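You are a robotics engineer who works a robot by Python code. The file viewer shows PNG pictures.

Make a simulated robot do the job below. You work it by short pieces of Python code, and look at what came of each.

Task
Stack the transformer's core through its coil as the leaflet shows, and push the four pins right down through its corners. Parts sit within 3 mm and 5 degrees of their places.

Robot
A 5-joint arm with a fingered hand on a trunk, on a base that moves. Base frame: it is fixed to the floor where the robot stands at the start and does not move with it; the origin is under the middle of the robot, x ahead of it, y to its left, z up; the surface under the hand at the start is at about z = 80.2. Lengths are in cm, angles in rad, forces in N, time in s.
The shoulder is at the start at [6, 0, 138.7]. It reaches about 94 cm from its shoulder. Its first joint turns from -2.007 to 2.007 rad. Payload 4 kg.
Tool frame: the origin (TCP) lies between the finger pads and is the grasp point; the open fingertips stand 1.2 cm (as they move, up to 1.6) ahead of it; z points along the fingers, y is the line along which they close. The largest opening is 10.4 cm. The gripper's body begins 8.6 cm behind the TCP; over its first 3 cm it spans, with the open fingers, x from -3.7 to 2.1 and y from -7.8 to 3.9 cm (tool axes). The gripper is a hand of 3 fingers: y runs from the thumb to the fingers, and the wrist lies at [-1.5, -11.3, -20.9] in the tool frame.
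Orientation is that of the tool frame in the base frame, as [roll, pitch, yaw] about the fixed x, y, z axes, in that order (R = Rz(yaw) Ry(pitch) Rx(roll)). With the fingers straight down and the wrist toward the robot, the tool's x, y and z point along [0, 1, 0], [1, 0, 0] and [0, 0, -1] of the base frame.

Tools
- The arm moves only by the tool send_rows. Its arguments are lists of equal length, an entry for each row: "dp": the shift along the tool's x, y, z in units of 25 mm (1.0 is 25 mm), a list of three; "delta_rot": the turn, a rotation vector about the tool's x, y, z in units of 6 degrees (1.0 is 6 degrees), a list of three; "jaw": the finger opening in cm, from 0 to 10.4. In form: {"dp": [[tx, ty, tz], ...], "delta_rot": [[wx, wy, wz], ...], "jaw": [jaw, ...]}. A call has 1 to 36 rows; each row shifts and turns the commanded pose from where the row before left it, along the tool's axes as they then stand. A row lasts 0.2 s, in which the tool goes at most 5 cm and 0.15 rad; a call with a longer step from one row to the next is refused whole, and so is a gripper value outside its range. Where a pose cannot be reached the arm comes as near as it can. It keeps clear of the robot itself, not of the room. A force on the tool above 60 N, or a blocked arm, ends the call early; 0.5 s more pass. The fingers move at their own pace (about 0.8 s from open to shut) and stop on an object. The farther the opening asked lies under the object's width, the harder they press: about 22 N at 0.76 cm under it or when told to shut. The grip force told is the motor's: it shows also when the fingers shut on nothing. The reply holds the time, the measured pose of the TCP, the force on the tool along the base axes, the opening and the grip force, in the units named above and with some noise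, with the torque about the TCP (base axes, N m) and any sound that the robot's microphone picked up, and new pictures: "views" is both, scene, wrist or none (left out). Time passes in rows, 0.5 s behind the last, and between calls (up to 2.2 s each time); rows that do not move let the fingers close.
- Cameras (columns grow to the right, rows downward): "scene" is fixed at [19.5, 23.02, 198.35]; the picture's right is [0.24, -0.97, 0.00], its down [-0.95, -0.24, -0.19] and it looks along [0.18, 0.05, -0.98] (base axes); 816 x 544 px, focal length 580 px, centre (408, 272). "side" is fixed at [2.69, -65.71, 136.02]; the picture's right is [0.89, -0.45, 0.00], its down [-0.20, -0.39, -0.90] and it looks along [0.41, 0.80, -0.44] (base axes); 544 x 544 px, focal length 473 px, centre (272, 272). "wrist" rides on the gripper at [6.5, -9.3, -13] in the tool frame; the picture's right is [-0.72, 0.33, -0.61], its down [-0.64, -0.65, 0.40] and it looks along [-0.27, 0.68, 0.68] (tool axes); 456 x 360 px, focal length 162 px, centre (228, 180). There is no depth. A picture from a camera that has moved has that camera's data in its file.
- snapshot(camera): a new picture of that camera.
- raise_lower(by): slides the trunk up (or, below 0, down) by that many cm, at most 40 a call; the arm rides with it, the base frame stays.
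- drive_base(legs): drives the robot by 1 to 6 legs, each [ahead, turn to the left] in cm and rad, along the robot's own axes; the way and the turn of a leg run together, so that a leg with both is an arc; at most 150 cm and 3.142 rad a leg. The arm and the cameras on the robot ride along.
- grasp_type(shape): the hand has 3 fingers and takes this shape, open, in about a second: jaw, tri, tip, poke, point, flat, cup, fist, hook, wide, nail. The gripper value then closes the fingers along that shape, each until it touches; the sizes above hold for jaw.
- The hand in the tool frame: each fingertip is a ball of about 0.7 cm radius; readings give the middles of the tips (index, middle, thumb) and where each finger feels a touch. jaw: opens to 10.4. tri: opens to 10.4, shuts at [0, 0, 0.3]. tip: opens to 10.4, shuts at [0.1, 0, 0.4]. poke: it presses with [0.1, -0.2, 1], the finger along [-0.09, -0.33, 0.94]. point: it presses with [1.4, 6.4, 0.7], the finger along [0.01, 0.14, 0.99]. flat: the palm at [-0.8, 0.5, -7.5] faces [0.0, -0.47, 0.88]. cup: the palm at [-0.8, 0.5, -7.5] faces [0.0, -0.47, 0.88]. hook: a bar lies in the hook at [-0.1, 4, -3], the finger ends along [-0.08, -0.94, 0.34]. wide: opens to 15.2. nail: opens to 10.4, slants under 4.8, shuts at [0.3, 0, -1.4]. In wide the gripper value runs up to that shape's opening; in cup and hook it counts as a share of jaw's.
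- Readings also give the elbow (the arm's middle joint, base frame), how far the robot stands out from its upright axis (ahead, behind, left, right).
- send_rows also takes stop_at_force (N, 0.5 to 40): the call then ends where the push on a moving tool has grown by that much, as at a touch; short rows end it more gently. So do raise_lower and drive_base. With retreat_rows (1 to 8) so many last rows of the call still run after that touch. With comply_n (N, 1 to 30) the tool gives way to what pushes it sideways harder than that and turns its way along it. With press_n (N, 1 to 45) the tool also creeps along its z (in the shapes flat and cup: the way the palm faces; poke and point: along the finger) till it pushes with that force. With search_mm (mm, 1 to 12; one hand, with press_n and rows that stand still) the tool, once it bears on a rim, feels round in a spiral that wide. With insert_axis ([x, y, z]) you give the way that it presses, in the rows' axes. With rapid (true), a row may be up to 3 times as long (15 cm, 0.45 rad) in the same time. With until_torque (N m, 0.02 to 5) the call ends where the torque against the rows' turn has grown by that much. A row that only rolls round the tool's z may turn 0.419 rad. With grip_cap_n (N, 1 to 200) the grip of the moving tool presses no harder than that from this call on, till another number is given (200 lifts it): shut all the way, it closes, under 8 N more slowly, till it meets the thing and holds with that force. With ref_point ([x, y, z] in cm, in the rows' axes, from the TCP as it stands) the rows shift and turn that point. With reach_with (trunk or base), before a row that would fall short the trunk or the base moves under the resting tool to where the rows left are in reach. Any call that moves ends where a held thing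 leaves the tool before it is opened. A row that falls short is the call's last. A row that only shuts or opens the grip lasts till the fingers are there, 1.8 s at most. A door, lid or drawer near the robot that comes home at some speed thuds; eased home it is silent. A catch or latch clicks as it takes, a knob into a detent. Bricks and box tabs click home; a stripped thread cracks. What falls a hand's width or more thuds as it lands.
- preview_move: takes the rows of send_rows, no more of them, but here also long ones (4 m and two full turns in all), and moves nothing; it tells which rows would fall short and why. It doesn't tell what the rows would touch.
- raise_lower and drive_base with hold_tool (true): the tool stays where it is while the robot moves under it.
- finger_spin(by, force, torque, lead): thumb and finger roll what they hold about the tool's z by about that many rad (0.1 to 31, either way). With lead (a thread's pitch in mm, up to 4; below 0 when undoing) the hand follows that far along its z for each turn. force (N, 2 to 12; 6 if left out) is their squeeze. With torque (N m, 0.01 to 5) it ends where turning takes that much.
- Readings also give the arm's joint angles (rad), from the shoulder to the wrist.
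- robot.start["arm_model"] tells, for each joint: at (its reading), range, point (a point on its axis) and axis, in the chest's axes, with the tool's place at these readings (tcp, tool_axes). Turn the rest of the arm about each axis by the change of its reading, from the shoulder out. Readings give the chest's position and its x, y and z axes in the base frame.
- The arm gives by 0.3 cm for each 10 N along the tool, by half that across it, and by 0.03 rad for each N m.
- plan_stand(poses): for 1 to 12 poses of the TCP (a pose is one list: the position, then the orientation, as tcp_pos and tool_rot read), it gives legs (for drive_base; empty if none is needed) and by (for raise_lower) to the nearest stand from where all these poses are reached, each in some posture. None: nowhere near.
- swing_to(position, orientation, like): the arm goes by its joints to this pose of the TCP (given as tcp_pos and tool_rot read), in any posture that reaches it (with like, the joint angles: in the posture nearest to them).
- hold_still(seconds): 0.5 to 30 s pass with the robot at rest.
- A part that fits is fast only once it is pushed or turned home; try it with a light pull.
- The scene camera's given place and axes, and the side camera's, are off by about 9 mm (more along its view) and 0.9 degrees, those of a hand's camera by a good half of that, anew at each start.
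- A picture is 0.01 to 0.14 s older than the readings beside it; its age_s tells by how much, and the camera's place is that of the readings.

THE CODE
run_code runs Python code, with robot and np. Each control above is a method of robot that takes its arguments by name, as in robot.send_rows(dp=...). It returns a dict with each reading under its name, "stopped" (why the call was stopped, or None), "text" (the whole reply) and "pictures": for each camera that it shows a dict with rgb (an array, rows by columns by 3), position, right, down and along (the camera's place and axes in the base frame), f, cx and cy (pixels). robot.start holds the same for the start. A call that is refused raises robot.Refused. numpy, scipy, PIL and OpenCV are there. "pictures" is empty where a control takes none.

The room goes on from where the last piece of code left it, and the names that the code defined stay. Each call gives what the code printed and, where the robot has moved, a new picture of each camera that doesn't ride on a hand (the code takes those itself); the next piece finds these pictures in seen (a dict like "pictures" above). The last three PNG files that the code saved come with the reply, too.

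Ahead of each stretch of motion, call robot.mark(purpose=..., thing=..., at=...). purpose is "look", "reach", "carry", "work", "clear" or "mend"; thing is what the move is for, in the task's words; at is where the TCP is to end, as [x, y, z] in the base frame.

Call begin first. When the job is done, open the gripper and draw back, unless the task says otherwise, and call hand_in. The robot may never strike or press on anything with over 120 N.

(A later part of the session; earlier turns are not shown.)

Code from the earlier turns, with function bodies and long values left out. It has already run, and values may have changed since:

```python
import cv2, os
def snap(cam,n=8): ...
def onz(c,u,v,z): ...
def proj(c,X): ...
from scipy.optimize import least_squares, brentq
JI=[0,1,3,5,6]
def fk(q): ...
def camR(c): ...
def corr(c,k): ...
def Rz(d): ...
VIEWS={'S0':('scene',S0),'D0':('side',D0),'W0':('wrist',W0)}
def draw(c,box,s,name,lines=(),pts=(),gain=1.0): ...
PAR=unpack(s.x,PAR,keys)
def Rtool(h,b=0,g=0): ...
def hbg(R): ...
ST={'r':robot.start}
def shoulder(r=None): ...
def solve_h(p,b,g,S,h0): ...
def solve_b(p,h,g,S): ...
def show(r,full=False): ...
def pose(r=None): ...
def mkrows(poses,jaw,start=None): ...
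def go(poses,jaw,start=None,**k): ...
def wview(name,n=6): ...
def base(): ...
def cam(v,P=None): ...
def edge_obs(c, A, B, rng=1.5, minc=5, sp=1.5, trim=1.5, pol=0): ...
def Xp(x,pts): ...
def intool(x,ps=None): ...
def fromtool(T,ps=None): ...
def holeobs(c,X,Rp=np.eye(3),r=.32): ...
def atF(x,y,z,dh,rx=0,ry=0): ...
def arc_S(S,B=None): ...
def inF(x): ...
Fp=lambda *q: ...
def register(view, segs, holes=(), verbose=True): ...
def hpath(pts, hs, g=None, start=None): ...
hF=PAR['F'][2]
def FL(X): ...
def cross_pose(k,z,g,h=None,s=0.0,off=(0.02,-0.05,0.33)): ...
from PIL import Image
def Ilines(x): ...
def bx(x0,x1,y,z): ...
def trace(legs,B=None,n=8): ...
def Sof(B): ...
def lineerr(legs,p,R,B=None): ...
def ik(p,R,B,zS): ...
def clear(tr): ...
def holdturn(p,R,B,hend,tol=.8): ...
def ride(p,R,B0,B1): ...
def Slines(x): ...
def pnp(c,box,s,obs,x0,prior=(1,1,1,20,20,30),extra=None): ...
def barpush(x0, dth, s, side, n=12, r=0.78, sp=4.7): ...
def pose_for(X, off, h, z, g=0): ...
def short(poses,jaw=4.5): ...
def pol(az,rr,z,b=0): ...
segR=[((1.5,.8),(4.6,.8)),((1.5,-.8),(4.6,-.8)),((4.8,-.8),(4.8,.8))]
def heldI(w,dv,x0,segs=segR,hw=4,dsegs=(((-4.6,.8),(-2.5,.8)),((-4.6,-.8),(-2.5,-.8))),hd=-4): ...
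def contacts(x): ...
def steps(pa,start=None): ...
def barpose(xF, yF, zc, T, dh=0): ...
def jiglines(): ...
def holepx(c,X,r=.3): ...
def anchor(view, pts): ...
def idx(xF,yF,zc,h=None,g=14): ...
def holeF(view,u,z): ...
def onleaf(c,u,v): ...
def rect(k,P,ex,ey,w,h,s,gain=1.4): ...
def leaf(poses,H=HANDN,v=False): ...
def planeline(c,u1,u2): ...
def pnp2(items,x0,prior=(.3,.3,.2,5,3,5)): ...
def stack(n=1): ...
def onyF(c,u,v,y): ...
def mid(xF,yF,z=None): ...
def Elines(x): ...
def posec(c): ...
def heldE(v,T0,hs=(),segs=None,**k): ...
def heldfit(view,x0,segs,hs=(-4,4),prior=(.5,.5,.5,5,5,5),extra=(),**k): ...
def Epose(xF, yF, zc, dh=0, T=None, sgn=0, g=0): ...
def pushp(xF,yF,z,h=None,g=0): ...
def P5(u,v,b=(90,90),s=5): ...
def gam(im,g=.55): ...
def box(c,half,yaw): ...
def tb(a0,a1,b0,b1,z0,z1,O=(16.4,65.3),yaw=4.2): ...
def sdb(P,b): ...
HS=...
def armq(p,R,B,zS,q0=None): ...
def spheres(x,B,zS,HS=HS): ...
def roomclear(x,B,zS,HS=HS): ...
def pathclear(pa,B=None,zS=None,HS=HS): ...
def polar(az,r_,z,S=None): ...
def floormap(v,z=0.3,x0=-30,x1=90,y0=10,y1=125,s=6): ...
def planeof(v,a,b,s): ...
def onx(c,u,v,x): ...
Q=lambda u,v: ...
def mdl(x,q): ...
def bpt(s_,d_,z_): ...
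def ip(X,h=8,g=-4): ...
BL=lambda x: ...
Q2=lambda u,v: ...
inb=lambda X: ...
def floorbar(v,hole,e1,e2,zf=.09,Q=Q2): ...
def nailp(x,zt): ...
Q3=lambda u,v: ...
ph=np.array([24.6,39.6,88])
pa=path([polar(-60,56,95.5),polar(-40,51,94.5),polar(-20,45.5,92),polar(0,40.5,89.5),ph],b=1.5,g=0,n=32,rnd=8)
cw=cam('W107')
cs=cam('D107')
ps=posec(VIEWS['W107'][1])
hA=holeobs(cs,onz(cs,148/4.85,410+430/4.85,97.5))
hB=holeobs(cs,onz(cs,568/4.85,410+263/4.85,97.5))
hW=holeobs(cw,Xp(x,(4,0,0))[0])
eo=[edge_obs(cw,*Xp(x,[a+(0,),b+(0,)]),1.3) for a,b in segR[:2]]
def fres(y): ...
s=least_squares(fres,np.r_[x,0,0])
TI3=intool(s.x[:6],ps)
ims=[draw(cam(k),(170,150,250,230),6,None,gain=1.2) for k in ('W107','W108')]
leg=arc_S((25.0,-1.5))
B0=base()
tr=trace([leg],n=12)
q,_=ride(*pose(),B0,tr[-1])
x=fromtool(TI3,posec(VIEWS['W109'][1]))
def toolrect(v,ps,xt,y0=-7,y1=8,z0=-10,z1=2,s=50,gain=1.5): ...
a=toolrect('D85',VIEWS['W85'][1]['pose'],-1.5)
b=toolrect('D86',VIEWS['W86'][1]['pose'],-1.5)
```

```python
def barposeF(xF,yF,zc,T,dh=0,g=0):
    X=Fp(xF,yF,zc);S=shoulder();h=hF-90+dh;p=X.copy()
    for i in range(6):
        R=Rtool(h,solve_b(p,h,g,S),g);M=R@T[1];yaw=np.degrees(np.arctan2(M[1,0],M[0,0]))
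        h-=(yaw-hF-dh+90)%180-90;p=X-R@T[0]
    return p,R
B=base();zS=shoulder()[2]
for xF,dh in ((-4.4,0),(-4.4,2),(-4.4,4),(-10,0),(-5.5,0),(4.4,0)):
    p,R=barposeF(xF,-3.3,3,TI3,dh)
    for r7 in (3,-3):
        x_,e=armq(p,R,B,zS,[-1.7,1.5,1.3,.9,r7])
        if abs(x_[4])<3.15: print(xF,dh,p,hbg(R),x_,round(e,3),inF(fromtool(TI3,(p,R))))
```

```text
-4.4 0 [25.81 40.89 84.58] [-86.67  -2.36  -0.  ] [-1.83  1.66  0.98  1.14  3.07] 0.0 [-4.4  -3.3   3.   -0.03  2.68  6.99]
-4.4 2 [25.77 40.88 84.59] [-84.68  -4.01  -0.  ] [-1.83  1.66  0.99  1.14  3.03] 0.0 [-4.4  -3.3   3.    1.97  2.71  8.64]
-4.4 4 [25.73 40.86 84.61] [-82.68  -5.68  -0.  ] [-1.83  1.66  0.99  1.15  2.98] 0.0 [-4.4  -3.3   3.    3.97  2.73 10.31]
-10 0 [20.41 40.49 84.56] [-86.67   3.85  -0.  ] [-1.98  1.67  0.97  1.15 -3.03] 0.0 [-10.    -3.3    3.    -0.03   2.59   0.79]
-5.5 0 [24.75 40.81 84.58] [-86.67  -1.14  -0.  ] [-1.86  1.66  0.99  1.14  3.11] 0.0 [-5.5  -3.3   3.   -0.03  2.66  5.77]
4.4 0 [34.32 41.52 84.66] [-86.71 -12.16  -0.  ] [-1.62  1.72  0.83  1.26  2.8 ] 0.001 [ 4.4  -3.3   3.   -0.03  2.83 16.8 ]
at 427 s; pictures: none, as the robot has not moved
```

```python
def fkw(x,B=None,zS=None):
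    B=base() if B is None else B;zS=zS or shoulder()[2];q=np.zeros(7);q[JI]=x;a,A_,_=fk(q);return Rz(B[2])@a+[B[0],B[1],zS],Rz(B[2])@A_
def flippath(P,R_end,n,q7e,pw=2.0,start=None):
    # P: TCP polyline from the present pose; the wrist rolls while its axis swings through the vertical
    B=base();zS=shoulder()[2];p0,R0=start or pose();x0,_=armq(p0,R0,B,zS,np.array(ST['r']['joint angles'])[JI])
    g_=x0.copy();g_[4]=q7e;g_[3]=(3.8 if abs(q7e)>1.6 else 2.5)-g_[1]-g_[2];x1,e=armq(P[-1],R_end,B,zS,g_)
    f0=x0[1:4].sum();f1=x1[1:4].sum()
    u=np.linspace(0,1,400);q7=x0[4]+(x1[4]-x0[4])*u;cs=np.cos(np.pi*u);ph=np.pi+np.where(cs>0,f0-np.pi,f1-np.pi)*np.abs(cs)**pw
    ph=ph*.6+.4*(np.pi+np.where(u<.5,(f0-np.pi)*(1-2*u)**2,(f1-np.pi)*(2*u-1)**2))
    L=np.r_[0,np.cumsum(np.hypot(np.diff(q7),np.diff(ph)))];L/=L[-1]
    P=np.array([p0]+list(P));d=np.r_[0,np.cumsum(np.linalg.norm(np.diff(P,axis=0),axis=1))];d/=d[-1]
    s=np.linspace(0,1,400);Qp=np.stack([np.interp(s,d,P[:,i]) for i in range(3)],1);k=50
    E=np.vstack([2*Qp[0]-Qp[k:0:-1],Qp,2*Qp[-1]-Qp[-2:-k-2:-1]]);w=np.hanning(2*k+3)[1:-1];w/=w.sum();Qp=np.stack([np.convolve(E[:,i],w,'valid') for i in range(3)],1)
    v=np.minimum(1,np.minimum(np.arange(1,n+1),np.arange(n,0,-1))/4.);tt=np.cumsum(v)/v.sum();out=[];y=x0[:3]
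    for t in tt:
        a7=np.interp(t,L,q7);f_=np.interp(t,L,ph);p=np.array([np.interp(t,s,Qp[:,i]) for i in range(3)])
        X=lambda y:np.r_[y,f_-y[1]-y[2],a7];y=least_squares(lambda y:fkw(X(y),B,zS)[0]-p,y).x;out.append((p,fkw(X(y),B,zS)[1]))
    return out,X(y)
pe,Re=barposeF(-4.4,-3.75,5.3,TI3,4.3);p0,R0=pose()
pa,xe=flippath([p0+[-.2,1,2],p0+[-1,3.5,2],pe],Re,33,2.97);print(xe,steps(pa),short(pa,0))
Bc=np.array([(a,b,c_) for a in np.linspace(-4.8,4.8,9) for b in (-.8,.8) for c_ in (0,-1)])
COIL=box(Fp(0,0,2.25),[3.1,2.3,2.25],hF)
for p,R in pa[::3]+pa[-1:]:
    x=fromtool(TI3,(p,R));Pb=Xp(x,Bc);print(p,hbg(R).round(),'bar-coil',sdb(Pb,COIL).min().round(1),'zmin',FL(Pb)[:,2].min().round(1),'hand',(sdb(p+HS[5:,:3]@R.T,COIL)-HS[5:,3]).min().round(1), 'thumbIP',(sdb(p+np.array([[.2,-4,-2.3],[.4,4,-3],[-1,2.6,-2.8]])@R.T,COIL)-1).round(1))
```

```text
[-1.83  1.57  1.1   1.12  2.97] (33, np.float64(0.29), np.float64(0.113)) None
[27.41 34.97 88.27] [80.  2.  1.] bar-coil 6.4 zmin 5.5 hand 5.9 thumbIP [10.4  3.7  4.9]
[27.35 35.27 88.85] [69.  9.  7.] bar-coil 5.9 zmin 5.8 hand 5.8 thumbIP [10.1  3.7  4.9]
[27.28 35.66 89.62] [54. 12. 18.] bar-coil 5.1 zmin 6.2 hand 5.5 thumbIP [9.7 3.6 5.1]
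[27.13 36.2  90.14] [38. 11. 28.] bar-coil 4.2 zmin 6.7 hand 5.2 thumbIP [9.1 3.6 5.2]
[26.88 37.   90.2 ] [18.  5. 35.] bar-coil 2.9 zmin 7.1 hand 5.0 thumbIP [8.1 3.5 5.2]
[26.61 37.83 90.19] [-1.  0. 37.] bar-coil 2.3 zmin 6.8 hand 5.6 thumbIP [7.2 4.  5.4]
[26.39 38.53 89.94] [-20.  -3.  37.] bar-coil 1.9 zmin 6.4 hand 6.3 thumbIP [6.4 4.5 5.5]
[26.23 39.   89.25] [-40. -10.  32.] bar-coil 0.7 zmin 5.2 hand 6.6 thumbIP [5.2 5.1 5.5]
[26.08 39.45 88.51] [-56. -14.  23.] bar-coil 0.2 zmin 4.1 hand 6.7 thumbIP [3.9 5.4 5.3]
[25.93 39.89 87.77] [-69. -14.  12.] bar-coil -0.5 zmin 3.5 hand 6.1 thumbIP [2.6 5.4 4.8]
[25.79 40.29 87.09] [-79.  -8.   2.] bar-coil 0.1 zmin 3.4 hand 5.1 thumbIP [1.4 5.1 4.3]
[25.76 40.41 86.91] [-82.  -6.   0.] bar-coil 0.3 zmin 3.4 hand 4.9 thumbIP [1.1 5.  4.2]
at 427 s; pictures: scene, side
```

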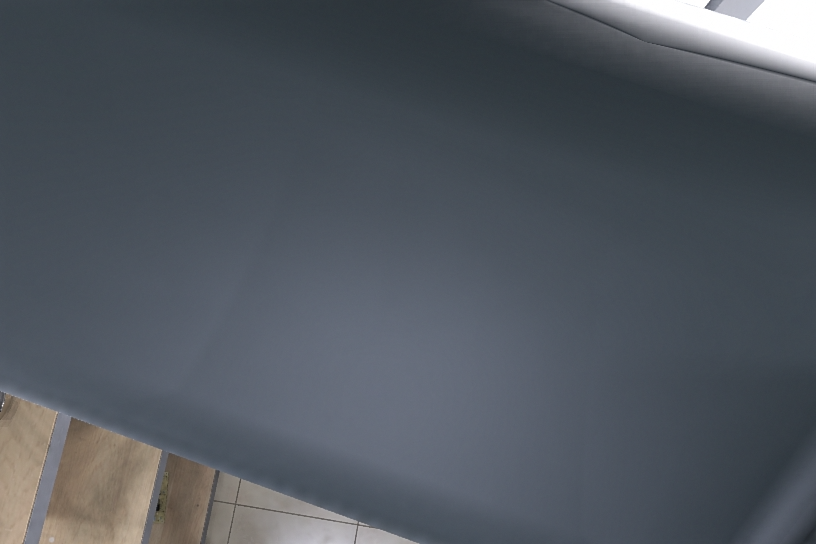

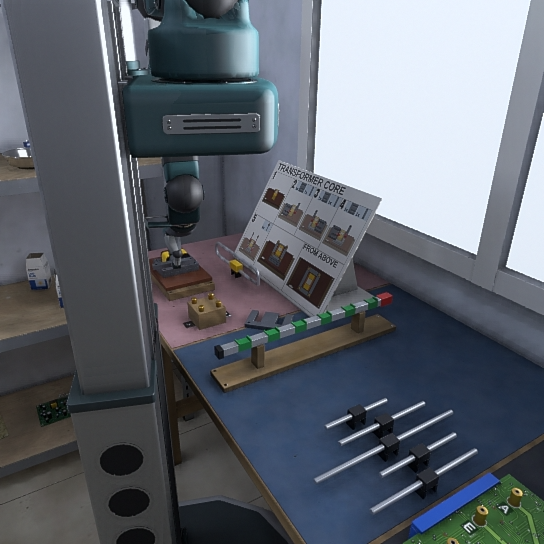

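```python
pe,Re=barposeF(-4.4,-5.0,5.6,TI3,4.3)
pa,xe=flippath([p0+[-.3,.3,1.2],p0+[-1.0,1.5,1.3],pe],Re,33,2.97);print(xe,steps(pa),short(pa,0))
o=[]
for p,R in pa:
    x=fromtool(TI3,(p,R));Pb=Xp(x,Bc);o.append([sdb(Pb,COIL).min(),FL(Pb)[:,2].min(),(sdb(p+HS[5:,:3]@R.T,COIL)-HS[5:,3]).min(),(sdb(p+np.array([[.2,-4,-2.3],[.4,4,-3],[-1,2.6,-2.8]])@R.T,COIL)-1).min()])
o=np.array(o);print(o.min(0),o.argmin(0))
if o.min()>1.2 and short(pa,0) is None:
    robot.mark(purpose='carry',thing='I bar of the core',at=barposeF(-4.4,-3.55,3,TI3,4)[0].round(2).tolist())
    r=go(pa,0)
    wview('W110',8);VIEWS['D110']=('side',snap('side',12))
    x=fromtool(TI3,posec(VIEWS['W110'][1]));print(inF(x))
    draw(cam('W110'),(90,100,290,300),5,'w.png',lines=Ilines(x)[:1]+stack(2)+jiglines()[:1],gain=1.3)
    draw(cam('D110'),(135,220,225,300),12,'d.png',lines=Ilines(x)[:1]+stack(2),gain=1.3)
```

```text
[-1.82  1.54  1.18  1.07  2.97] (33, np.float64(0.21), np.float64(0.113)) None
[0.23 3.38 4.79 1.34] [23 27 10 32]
at 427 s; pictures: scene, side
```

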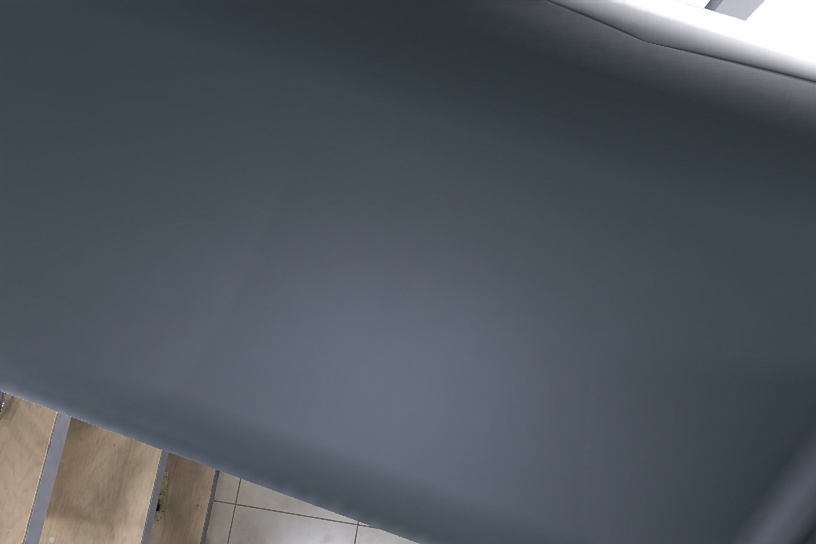

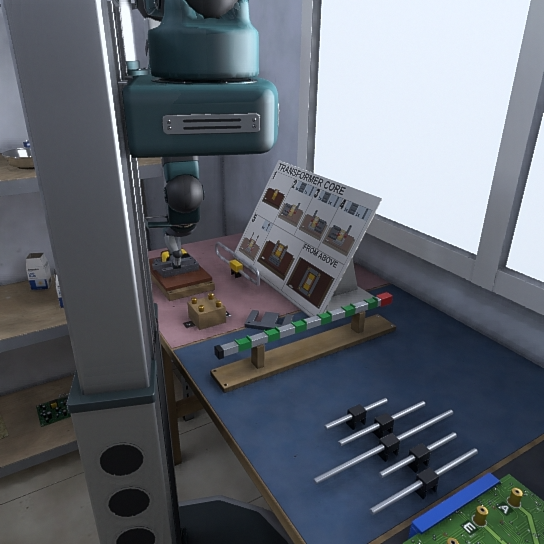

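```python
pe,Re=barposeF(-4.4,-6.3,5.9,TI3,4.5)
pa,xe=flippath([p0+[-.4,0,.7],p0+[-1.0,.6,.8],pe],Re,33,2.97);print(xe,steps(pa),short(pa,0))
o=[]
for p,R in pa:
    x=fromtool(TI3,(p,R));Pb=Xp(x,Bc);o.append([sdb(Pb,COIL).min(),FL(Pb)[:,2].min(),(sdb(p+HS[5:,:3]@R.T,COIL)-HS[5:,3]).min(),(sdb(p+np.array([[.2,-4,-2.3],[.4,4,-3],[-1,2.6,-2.8]])@R.T,COIL)-1).min()])
o=np.array(o);print(o.min(0),o.argmin(0))
if o.min()>1.1 and short(pa,0) is None:
    robot.mark(purpose='carry',thing='I bar of the core',at=barposeF(-4.4,-3.55,3,TI3,4)[0].round(2).tolist())
    r=go(pa,0)
    wview('W110',8);VIEWS['D110']=('side',snap('side',12))
    x=fromtool(TI3,posec(VIEWS['W110'][1]));print(inF(x))
    draw(cam('W110'),(90,100,290,300),5,'w.png',lines=Ilines(x)[:1]+stack(2)+jiglines()[:1],gain=1.3)
    draw(cam('D110'),(135,220,225,300),12,'d.png',lines=Ilines(x)[:1]+stack(2),gain=1.3)
```

```text
[-1.82  1.51  1.25  1.03  2.96] (33, np.float64(0.15), np.float64(0.112)) None
[1.1  3.47 4.7  1.58] [22 26 10 32]
stop: None | t 433.7 tcp [25.94, 38.03, 87.38] hbg [-82.18  -6.3    0.26] F [-0.6, -0.6, -0.8] T [-0.02, 0.01, -0.02] open 1.06 grip 6.9
   q [-1.822, 1.51, 0.0, 1.258, 0.0, 1.025, 2.958] base [18.76, -0.1, -0.263] S [ 24.67  -1.43 141.74] tips [[0.32, 1.15, -1.36], [-0.87, -0.31, -5.97], [0.25, -1.42, -1.48]] {'touch': [[0.06, 0.68, -1.17], None, [0.14, -0.93, -1.3]], "joints allow a turn about the tool's z of": [0.0, 0.0]}
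   err pos [ 0.01  0.17 -0.13] rot(deg) [ 0.27 -0.04  0.  ] con -0.0009
[-4.2  -6.43  5.93  4.62  2.99 10.98]
at 434 s; pictures: scene, side, w.png, d.png
```

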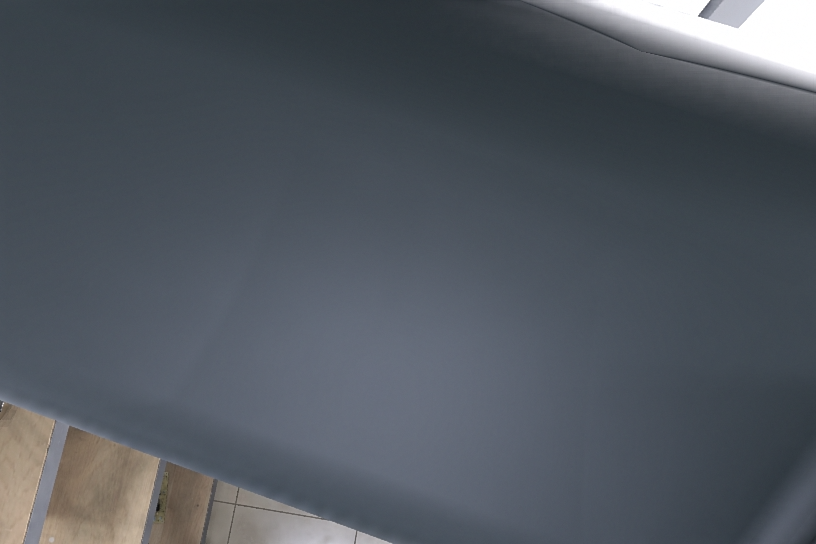

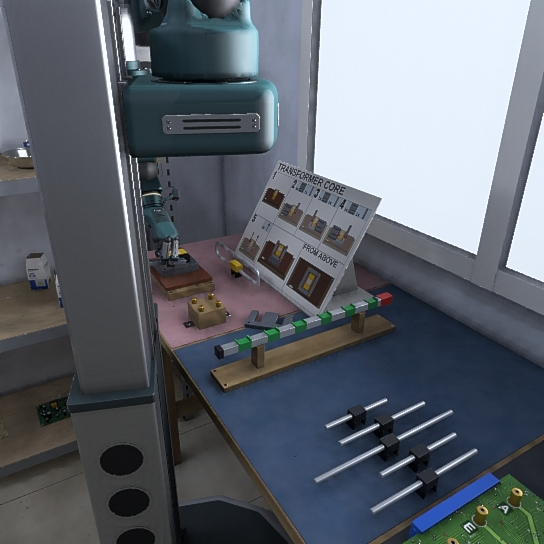

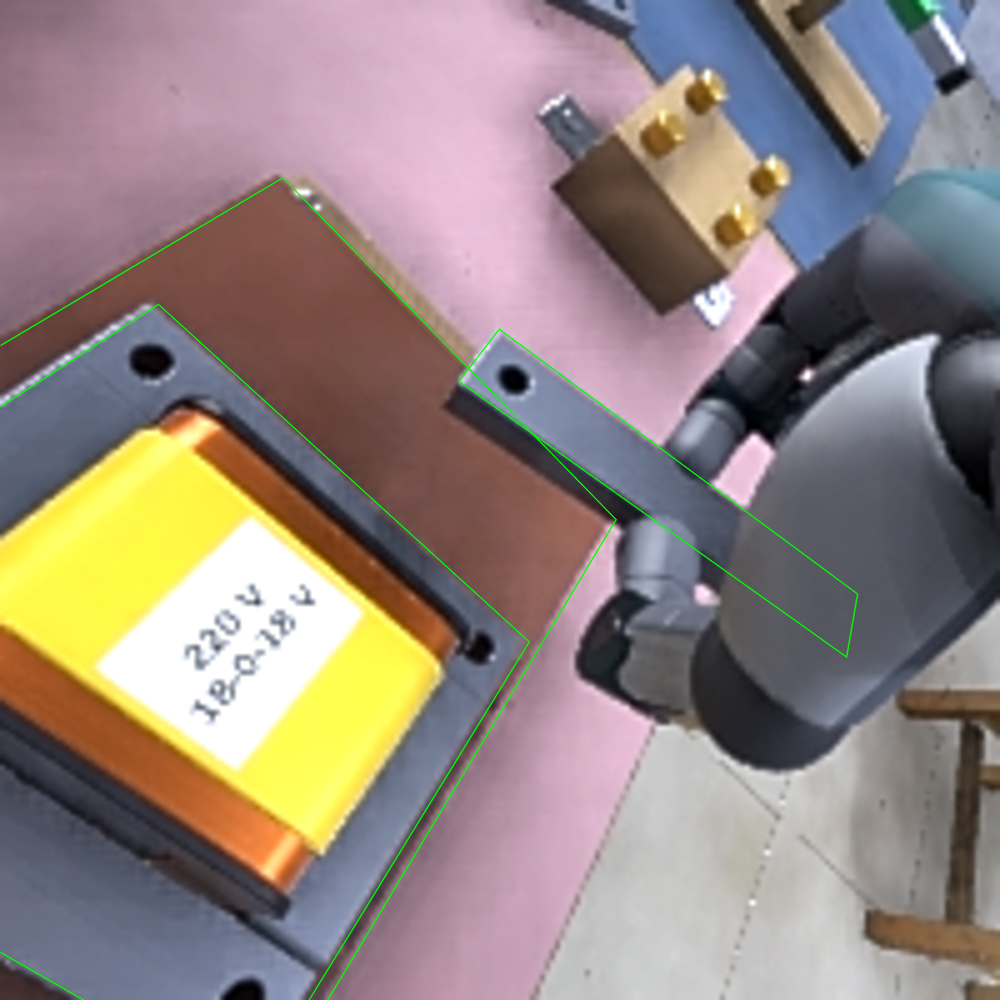

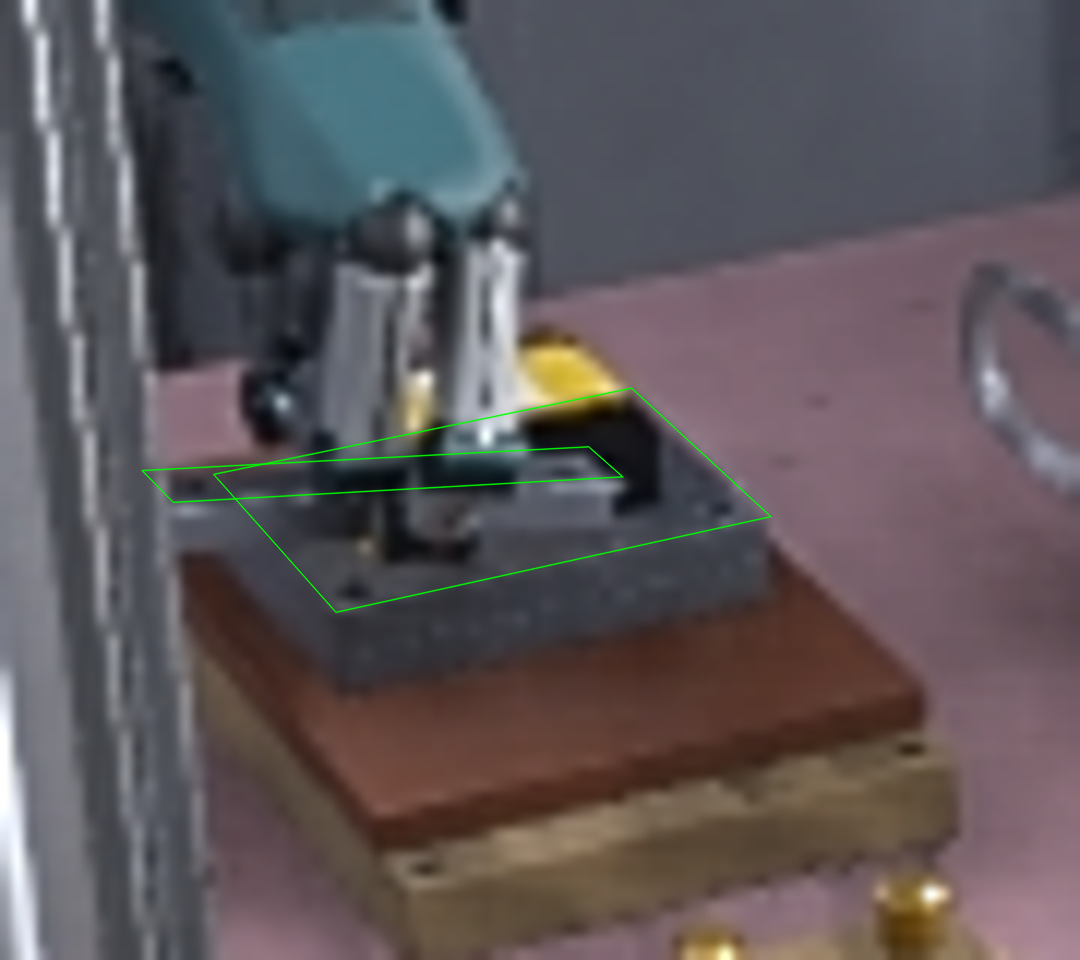

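```python
Q5=lambda u,v:(90+u/5,100+v/5)
PAR.pop('nW110',None)
print(holeF('W110',Q5(152,360),2),holeF('W110',Q5(243,995),2))
register('W110',[((6,-9),(6,-3)),((5.5,-9.38),(2,-9.38)),((-6,-8.8),(-6,2)),((4.0,-4,2),(-4,-4,2)),((-4.8,-3,2),(-4.8,2,2))],holes=[(4.01,-3.2,2),(-3.99,3.21,2)])
def regpose(v):
    # tool pose from the registered picture
    c=cam(v);c0=corr(VIEWS[v][1],PAR['wrist']);p,R=posec(VIEWS[v][1]);D_=camR(c)@camR(c0).T
    return c['position']+D_@(p-c0['position']),D_@R
pr=regpose('W110');print('reg',pr[0],'cmd',pa[-1][0],'read',pose()[0],'cam',posec(VIEWS['W110'][1])[0]);x=fromtool(TI3,pr);print(inF(x))
c=cam('W110');print(proj(c,Xp(x,(4,0,0))),holeobs(c,Xp(x,(4,0,0))[0]))
cs=cam('D110');print([ (proj(cs,X_)[0]-holeobs(cs,X_)).round(2) for X_ in (Fp(-4.03,-3.19,2),Fp(4.01,-3.2,2),Xp(x,(4,0,0))[0],Xp(x,(-4,0,0))[0])])
```

```text
[ 4.1  -3.15  1.99] [-3.91  3.24  1.99]
fit [0.038, -0.089, 0.065, -0.369, 0.083, -0.169] +- [0.04 0.05 0.02 0.14 0.13 0.11]
 seg res [-0.01, 0.03, -0.11, -0.03, 0.15] [array([ 0.02, -0.02]), array([0.06, 0.11])]
reg [26.06 37.7  87.55] cmd [25.93 37.86 87.51] read [25.94 38.03 87.38] cam [26.14 37.75 87.54]
[-4.27 -6.48  5.94  4.5   3.24 11.26]
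[[193.   175.96]] [192.67 175.99]
[array([ 0.35, -0.17]), array([0.34, 0.38]), array([0.66, 2.92]), array([-0.03, -0.25])]
at 434 s; pictures: none, as the robot has not moved
```

```python
way=[(-4.35,-6.1,5.8,4.5),(-4.38,-5.4,5.45,4.3),(-4.4,-4.6,5.0,4.1),(-4.4,-3.95,4.6,3.9),(-4.4,-3.65,4.3,3.8),(-4.4,-3.6,4.0,3.8),(-4.4,-3.6,3.7,3.8)]
pa=[barposeF(a,b,c_,TI3,d_) for a,b,c_,d_ in way];print(steps(pa,pr),robot.preview_move(**mkrows(pa,0,pr))['text'][:200])
r=go(pa,0,start=pr,stop_at_force=2.5)
wview('W111',8);VIEWS['D111']=('side',snap('side',12))
x=fromtool(TI3,posec(VIEWS['W111'][1]));print(inF(x))
draw(cam('W111'),(110,100,290,280),5.5,'w.png',lines=Ilines(x)[:1]+stack(2),gain=1.3)
draw(cam('D111'),(135,220,225,300),12,'d.png',gain=1.3)
```

```text
(7, np.float64(0.92), np.float64(0.009)) every row is in reach
fingertips at the last pose, as now bent (base frame): [[26.2, 39.5, 86.6], [25.3, 40.9, 91.2], [25.8, 42.1, 86.7]]
stop: None | t 435.8 tcp [25.54, 40.55, 85.23] hbg [-82.85  -5.44  -0.49] F [0.1, -0.4, -0.9] T [-0.02, 0.03, 0.01] open 1.06 grip 6.3
   q [-1.833, 1.641, 0.0, 1.011, 0.0, 1.148, 2.986] base [18.76, -0.1, -0.263] S [ 24.67  -1.43 141.75] tips [[0.32, 1.15, -1.36], [-0.87, -0.31, -5.97], [0.25, -1.42, -1.48]] {'touch': [[0.13, 0.67, -1.17], None, [0.07, -0.91, -1.33]], "joints allow a turn about the tool's z of": [0.0, 0.0]}
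   err pos [-0.21 -0.01 -0.07] rot(deg) [-0.47 -0.19  0.03] con 0.0004
[-4.5  -3.51  3.6   3.66  2.16 10.02]
at 436 s; pictures: scene, side, w.png, d.png
```

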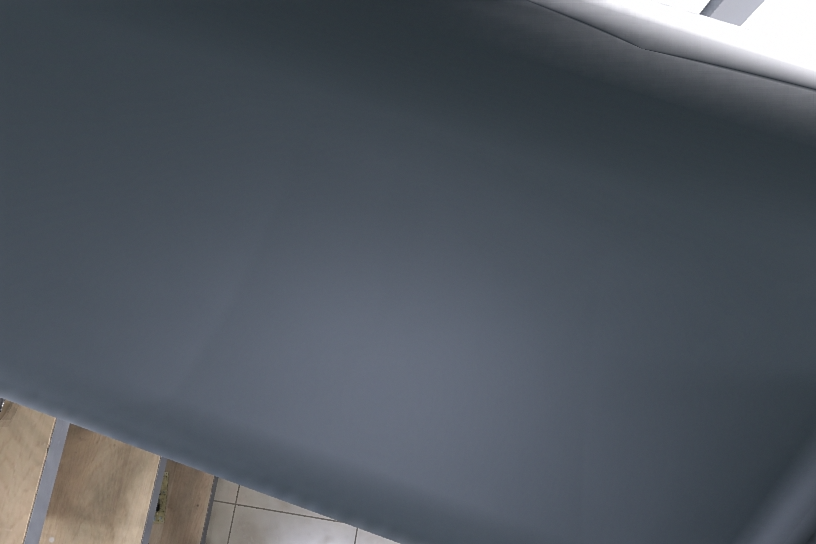

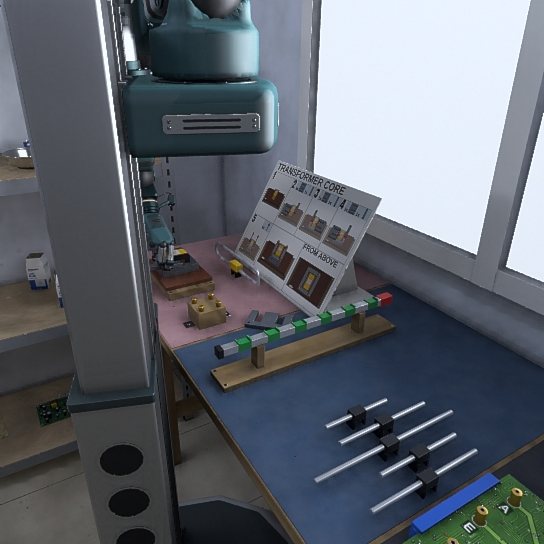

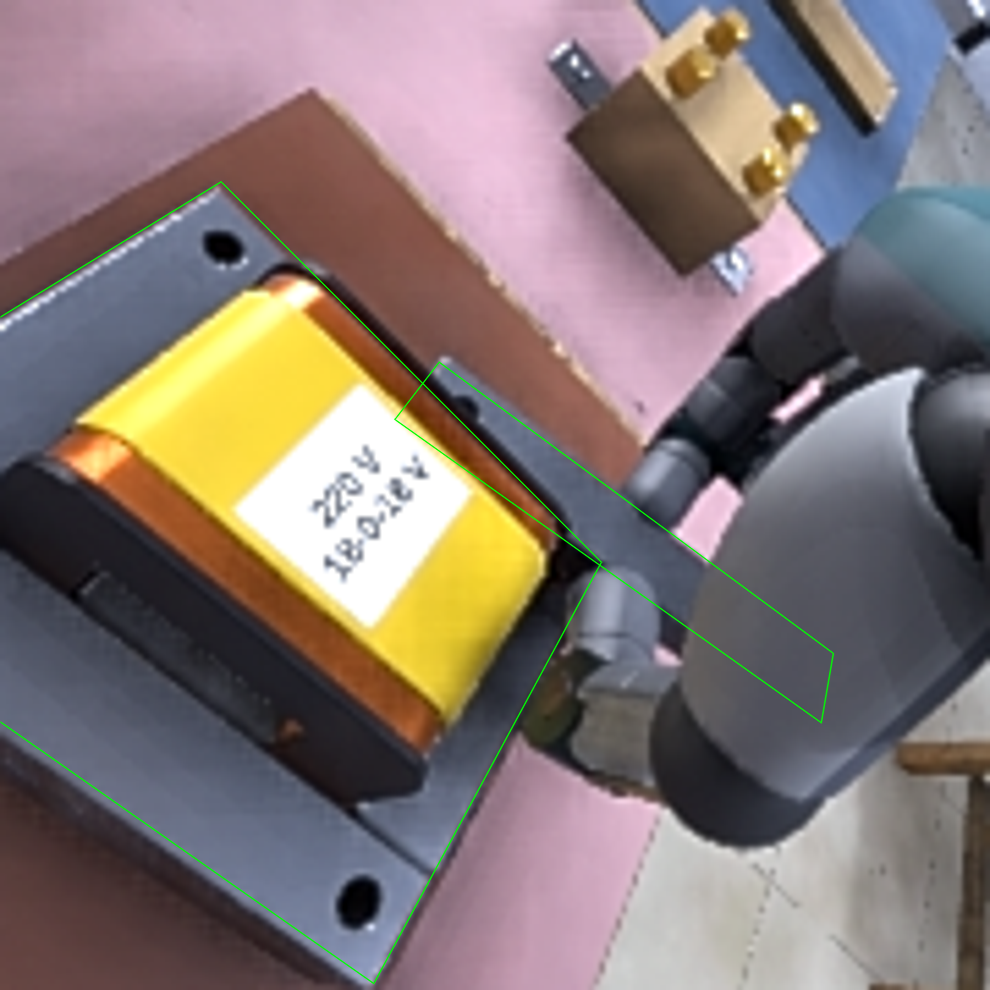

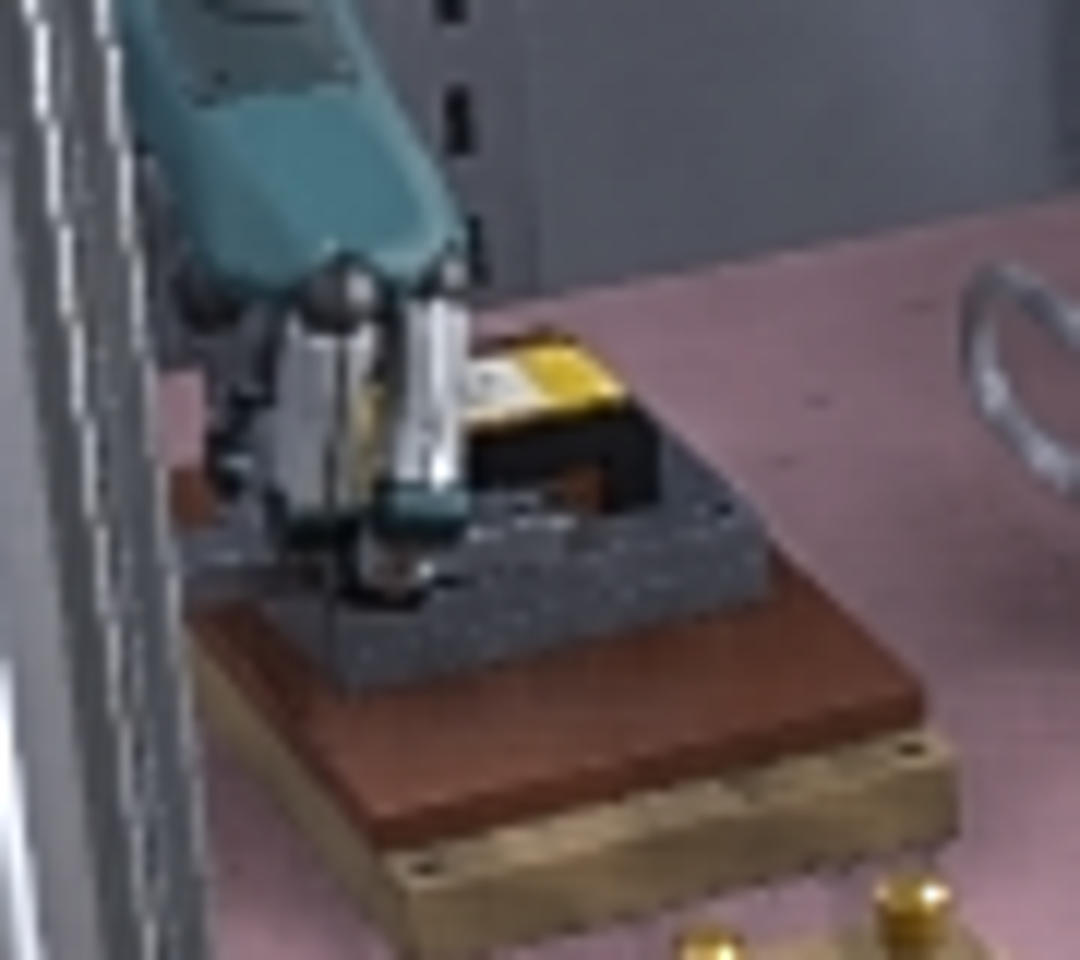

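```python
SEGF=[((6,-9),(6,-3)),((5.5,-9.38),(0,-9.38)),((-4.8,.5,2),(-4.8,3.6,2)),((-4.5,4,2),(0,4,2))]
def regF(v,segs=SEGF): register(v,segs,holes=[(4.01,-3.2,2),(-3.99,3.21,2)]);return regpose(v)
pr=regF('W111');print('reg',pr[0],'cmd',pa[-1][0],'read',pose()[0]);x=fromtool(TI3,pr);print(inF(x))
PIN=np.array([.1,-.11,-1.22]);print('pinch',FL(pr[0]+pr[1]@PIN))
```

```text
fit [0.118, -0.095, 0.072, -0.021, -0.382, -0.072] +- [0.05 0.04 0.03 0.12 0.21 0.12]
 seg res [-0.0, 0.15, -0.13, -0.02] [array([ 0.03, -0.35]), array([-0.01, -0.08])]
reg [25.7  40.54 85.2 ] cmd [25.75 40.56 85.3 ] read [25.54 40.55 85.23]
[-4.46 -3.61  3.6   3.87  2.46  9.82]
pinch [[-4.67 -3.6   3.21]]
at 436 s; pictures: none, as the robot has not moved
```

```python
ux=Rz(hF)@[1,0,0];uy=Rz(hF)@[0,1,0]
p0=pr[0];h0=hbg(pa[-1][1])[0]
pts=[p0+ux*a+uy*.03-[0,0,b] for a,b in [(.1,.15),(.2,.33),(.2,.5),(.2,.64)]]
st=hpath([p0],h0,g=0)[0];pa=hpath(pts,h0,g=0)
r=go(pa,0,start=st,stop_at_force=2.2)
wview('W112',8);VIEWS['D112']=('side',snap('side',12))
pr=regF('W112');print('pinch',FL(pr[0]+pr[1]@PIN))
draw(cam('W112'),(110,100,290,280),5.5,'w.png',lines=Ilines(atF(-4.35,-3.57,3,3.8))[:1],gain=1.3)
draw(cam('D112'),(135,220,225,300),12,'d.png',lines=Ilines(atF(-4.35,-3.57,3,3.8))[:1],gain=1.3)
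```

```text
stop: None | t 437.1 tcp [25.85, 40.6, 84.53] hbg [-83.02  -5.67  -0.43] F [0.1, -0.3, 0.7] T [-0.02, -0.04, -0.01] open 1.09 grip 6.6
   q [-1.827, 1.665, 0.0, 0.981, 0.0, 1.155, 2.983] base [18.76, -0.1, -0.263] S [ 24.66  -1.45 141.75] tips [[0.32, 1.15, -1.36], [-0.87, -0.31, -5.97], [0.25, -1.42, -1.48]] {'touch': [[0.1, 0.67, -1.09], None, [0.2, -0.85, -1.34]], "joints allow a turn about the tool's z of": [0.0, 0.0]}
   err pos [-0.05  0.02 -0.03] rot(deg) [-0.42 -0.12 -0.14] con 0.0004
fit [0.009, -0.038, 0.063, -0.048, -0.292, -0.032] +- [0.05 0.04 0.02 0.12 0.16 0.11]
 seg res [-0.01, 0.1, 0.53, -0.03] [array([ 0.16, -0.35]), array([ 0.01, -0.19])]
pinch [[-4.44 -3.59  2.55]]
at 437 s; pictures: scene, side, w.png, d.png
```

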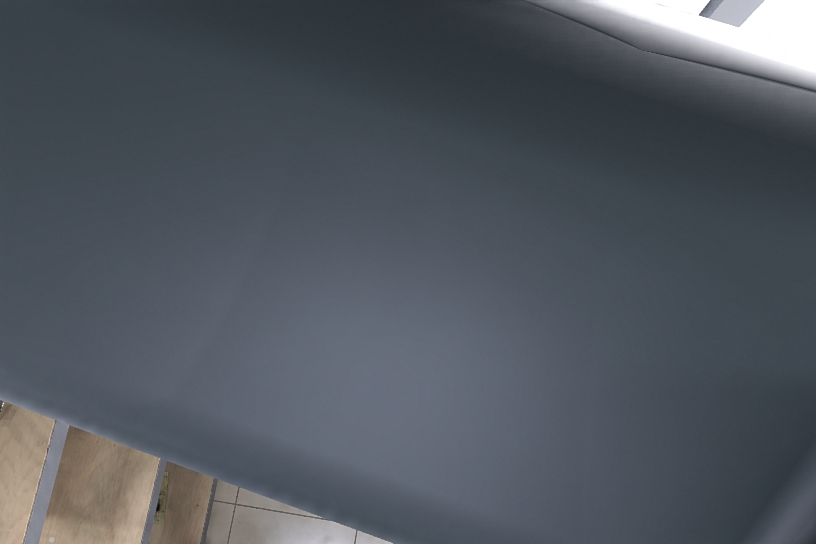

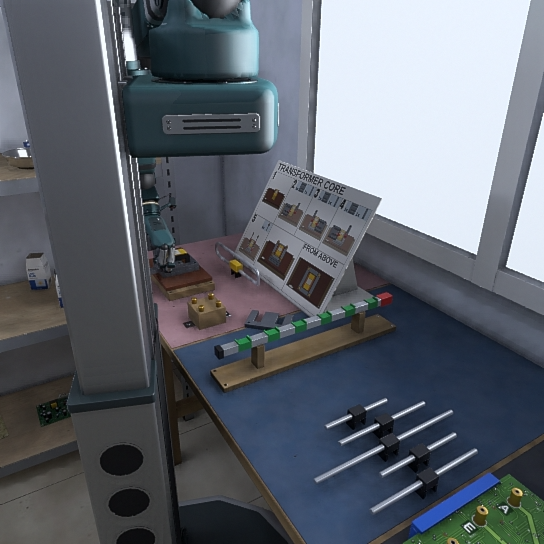

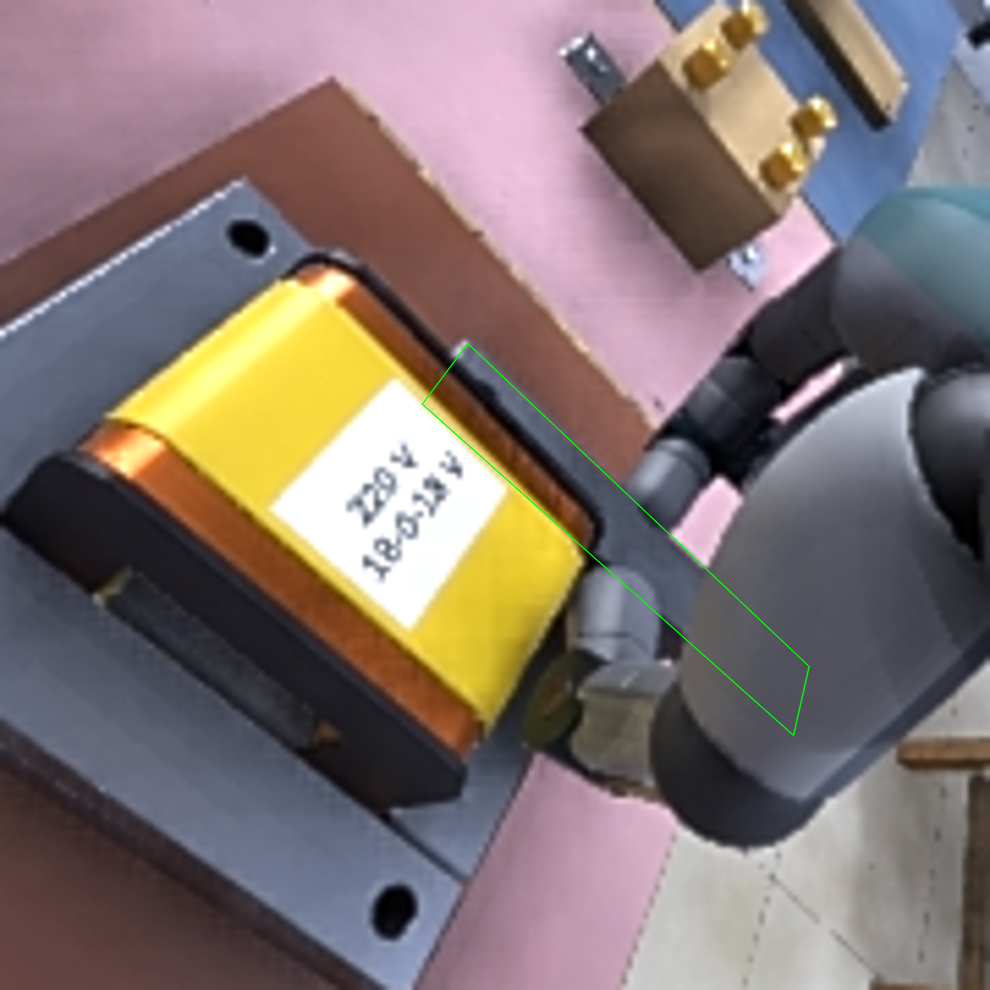

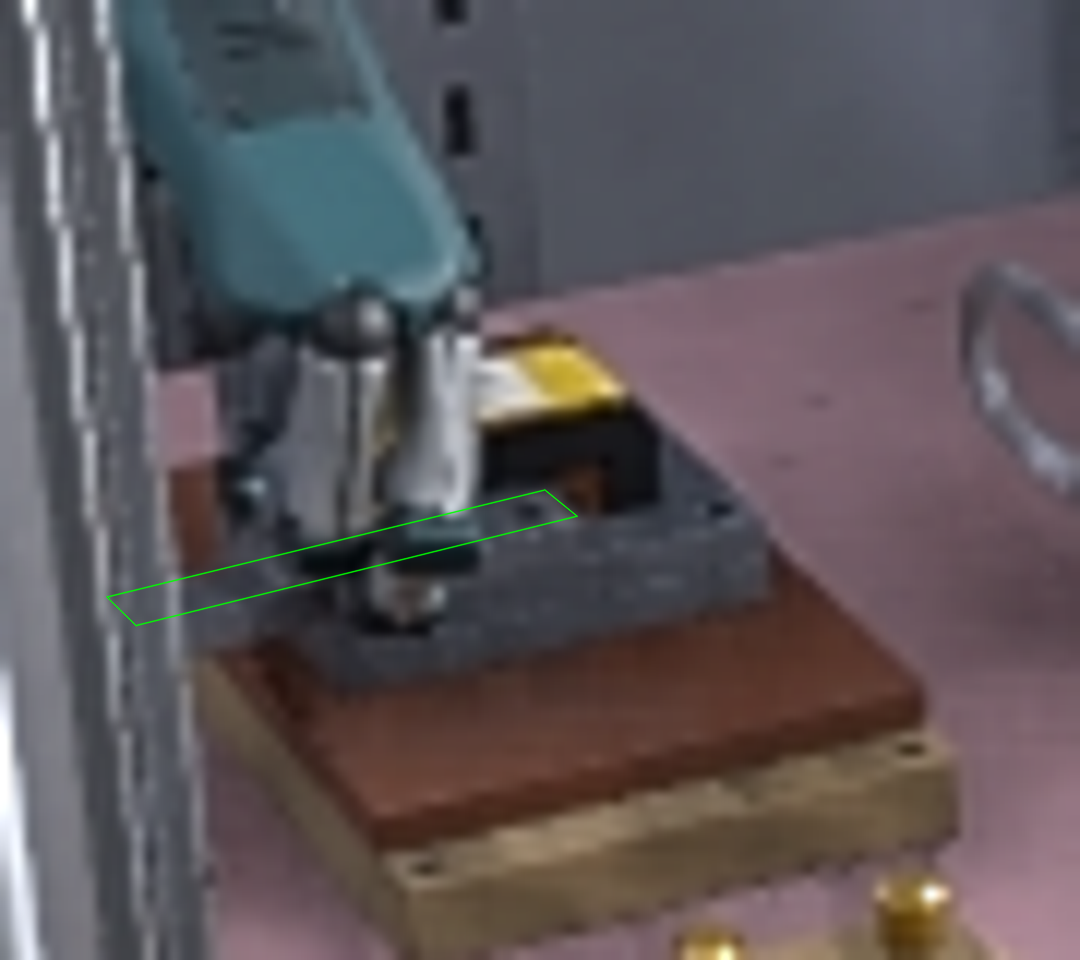

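```python
def pose_b(X,off,b,h0,g=0):
    S=shoulder();p=np.array(X,float);h=h0
    for i in range(5):
        h=solve_h(p,b,g,S,h);R=Rtool(h,b,g);p=X-R@np.array(off)
    return p,R
IDX26=np.array([.22,2.03,-1.38])
st=hpath([pr[0]],hbg(pa[-1][1])[0],g=0)[0];p0,R0=st;c0=FL(p0+R0@IDX26)[0];print(c0)
robot.mark(purpose='work',thing='I bar of the core',at=pose_b(Fp(-5.5,-3.3,2.7),IDX26,-6.3,-80)[0].round(2).tolist())
way=[(c0[0],c0[1],c0[2]+.6),(c0[0],c0[1],c0[2]+1.3),(c0[0]-.5,c0[1]+.1,4.55),(-6.2,-5.1,4.7),(-7.8,-4.6,4.7),(-9.3,-4.15,4.6),(-10.3,-3.97,4.1),(-10.5,-3.95,3.3),(-10.4,-3.95,2.72)]
pa=[st]*3+[pose_b(Fp(*q),IDX26,b_,-80) for q,b_ in zip(way,np.interp(range(9),[0,4],[hbg(R0)[1],-6.3]))]
print(steps(pa,st),robot.preview_move(**mkrows(pa,2.6,st))['text'][:100],hbg(pa[-1][1]))
r=go(pa[:3],2.6,start=st)
wview('W113',8)
draw(cam('W113'),(110,100,290,280),5.5,'w.png',lines=Ilines(atF(-4.35,-3.57,3,3.8))[:1],gain=1.3)
```

```text
[-4.18 -5.72  2.7 ]
(12, np.float64(1.75), np.float64(0.042)) would fall short: row 10 (row 10: joint 1 at its end (1 is at the shoulder); short by 0.7 cm and 0.0 [-73.49  -6.3   -0.  ]
stop: None | t 438.4 tcp [25.88, 40.62, 84.52] hbg [-83.02  -5.67  -0.43] F [0.1, -0.2, -0.1] T [0.03, -0.02, -0.01] open 2.7 grip 0.1
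   q [-1.827, 1.665, 0.0, 0.981, 0.0, 1.155, 2.983] base [18.76, -0.1, -0.263] S [ 24.67  -1.43 141.75] tips [[0.17, 1.93, -1.36], [-0.95, -0.43, -4.85], [0.22, -2.16, -1.54]] {'mean force': [-0.1, -0.05, 0.19], "joints allow a turn about the tool's z of": [0.0, 0.0]}
   err pos [-0.05  0.06 -0.03] rot(deg) [-0.42 -0.16 -0.14] con 0.0002
at 438 s; pictures: scene, side, w.png
```

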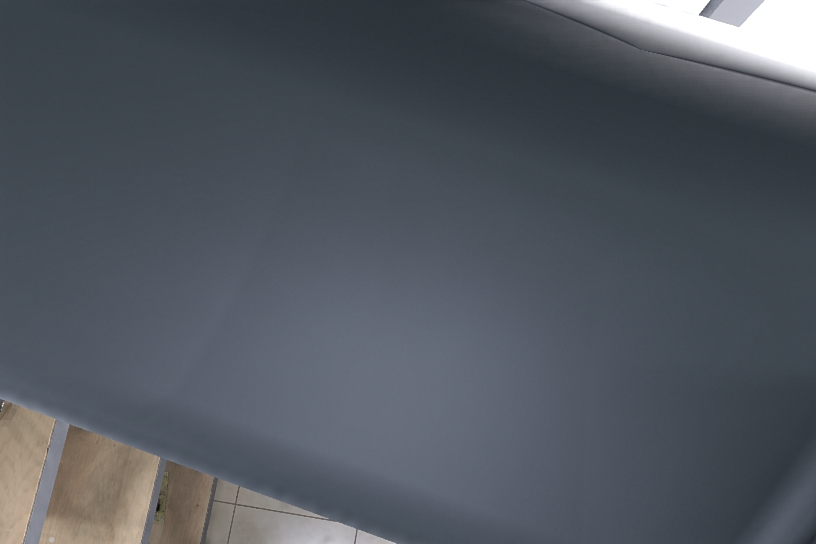

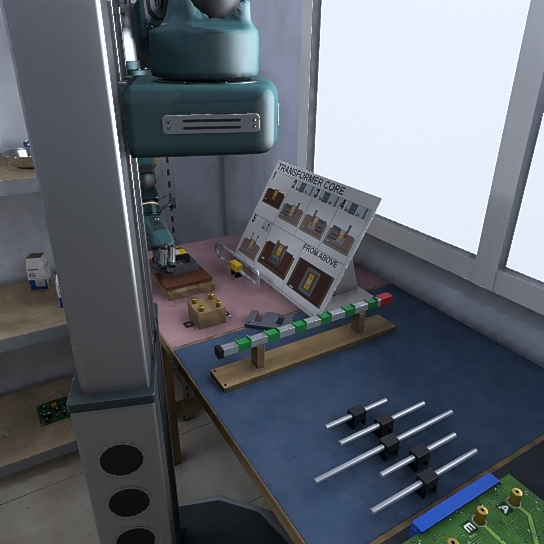

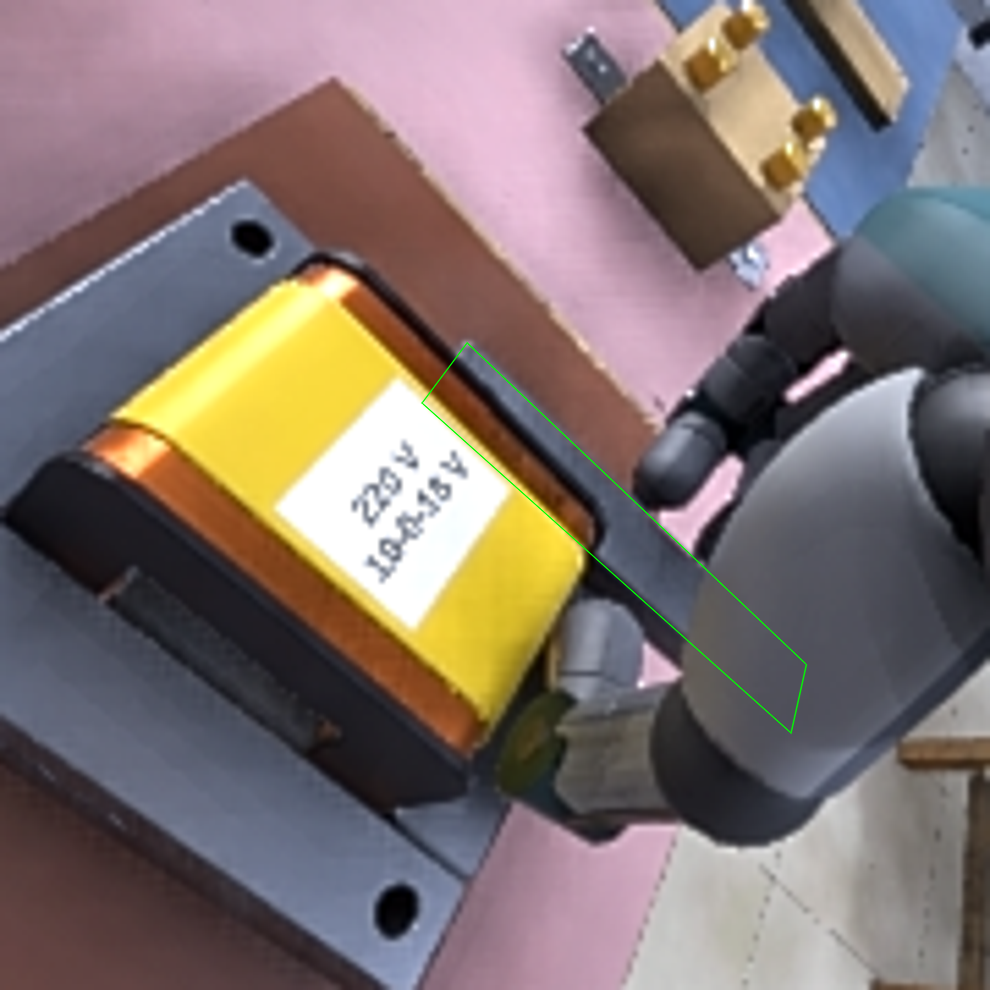

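```python
TH26=np.array([.22,-2.16,-1.54])
c0=FL(p0+R0@TH26)[0];print(c0)
for b_ in (-6.3,-8,-10,-12):
    for xF in (-10.1,-10.35):
        p,R=pose_b(Fp(xF,-3.95,2.6),TH26,b_,-75);print(b_,xF,hbg(R),armq(p,R,base(),shoulder()[2],[-1.9,1.6,1,1.1,2.9])[0])
```

```text
[-4.38 -1.54  2.86]
-6.3 -10.1 [-74.7  -6.3  -0. ] [-1.95  1.61  1.14  1.04  2.96]
-6.3 -10.35 [-74.35  -6.3   -0.  ] [-1.96  1.61  1.14  1.04  2.96]
-8 -10.1 [-72.82  -8.    -0.  ] [-1.95  1.61  1.13  1.05  2.91]
-8 -10.35 [-72.48  -8.    -0.  ] [-1.95  1.61  1.13  1.05  2.91]
-10 -10.1 [-70.67 -10.    -0.  ] [-1.94  1.62  1.13  1.06  2.86]
-10 -10.35 [-70.32 -10.    -0.  ] [-1.95  1.62  1.13  1.06  2.86]
-12 -10.1 [-68.57 -12.    -0.  ] [-1.94  1.62  1.12  1.08  2.8 ]
-12 -10.35 [-68.22 -12.    -0.  ] [-1.94  1.62  1.12  1.08  2.8 ]
at 438 s; pictures: none, as the robot has not moved
```

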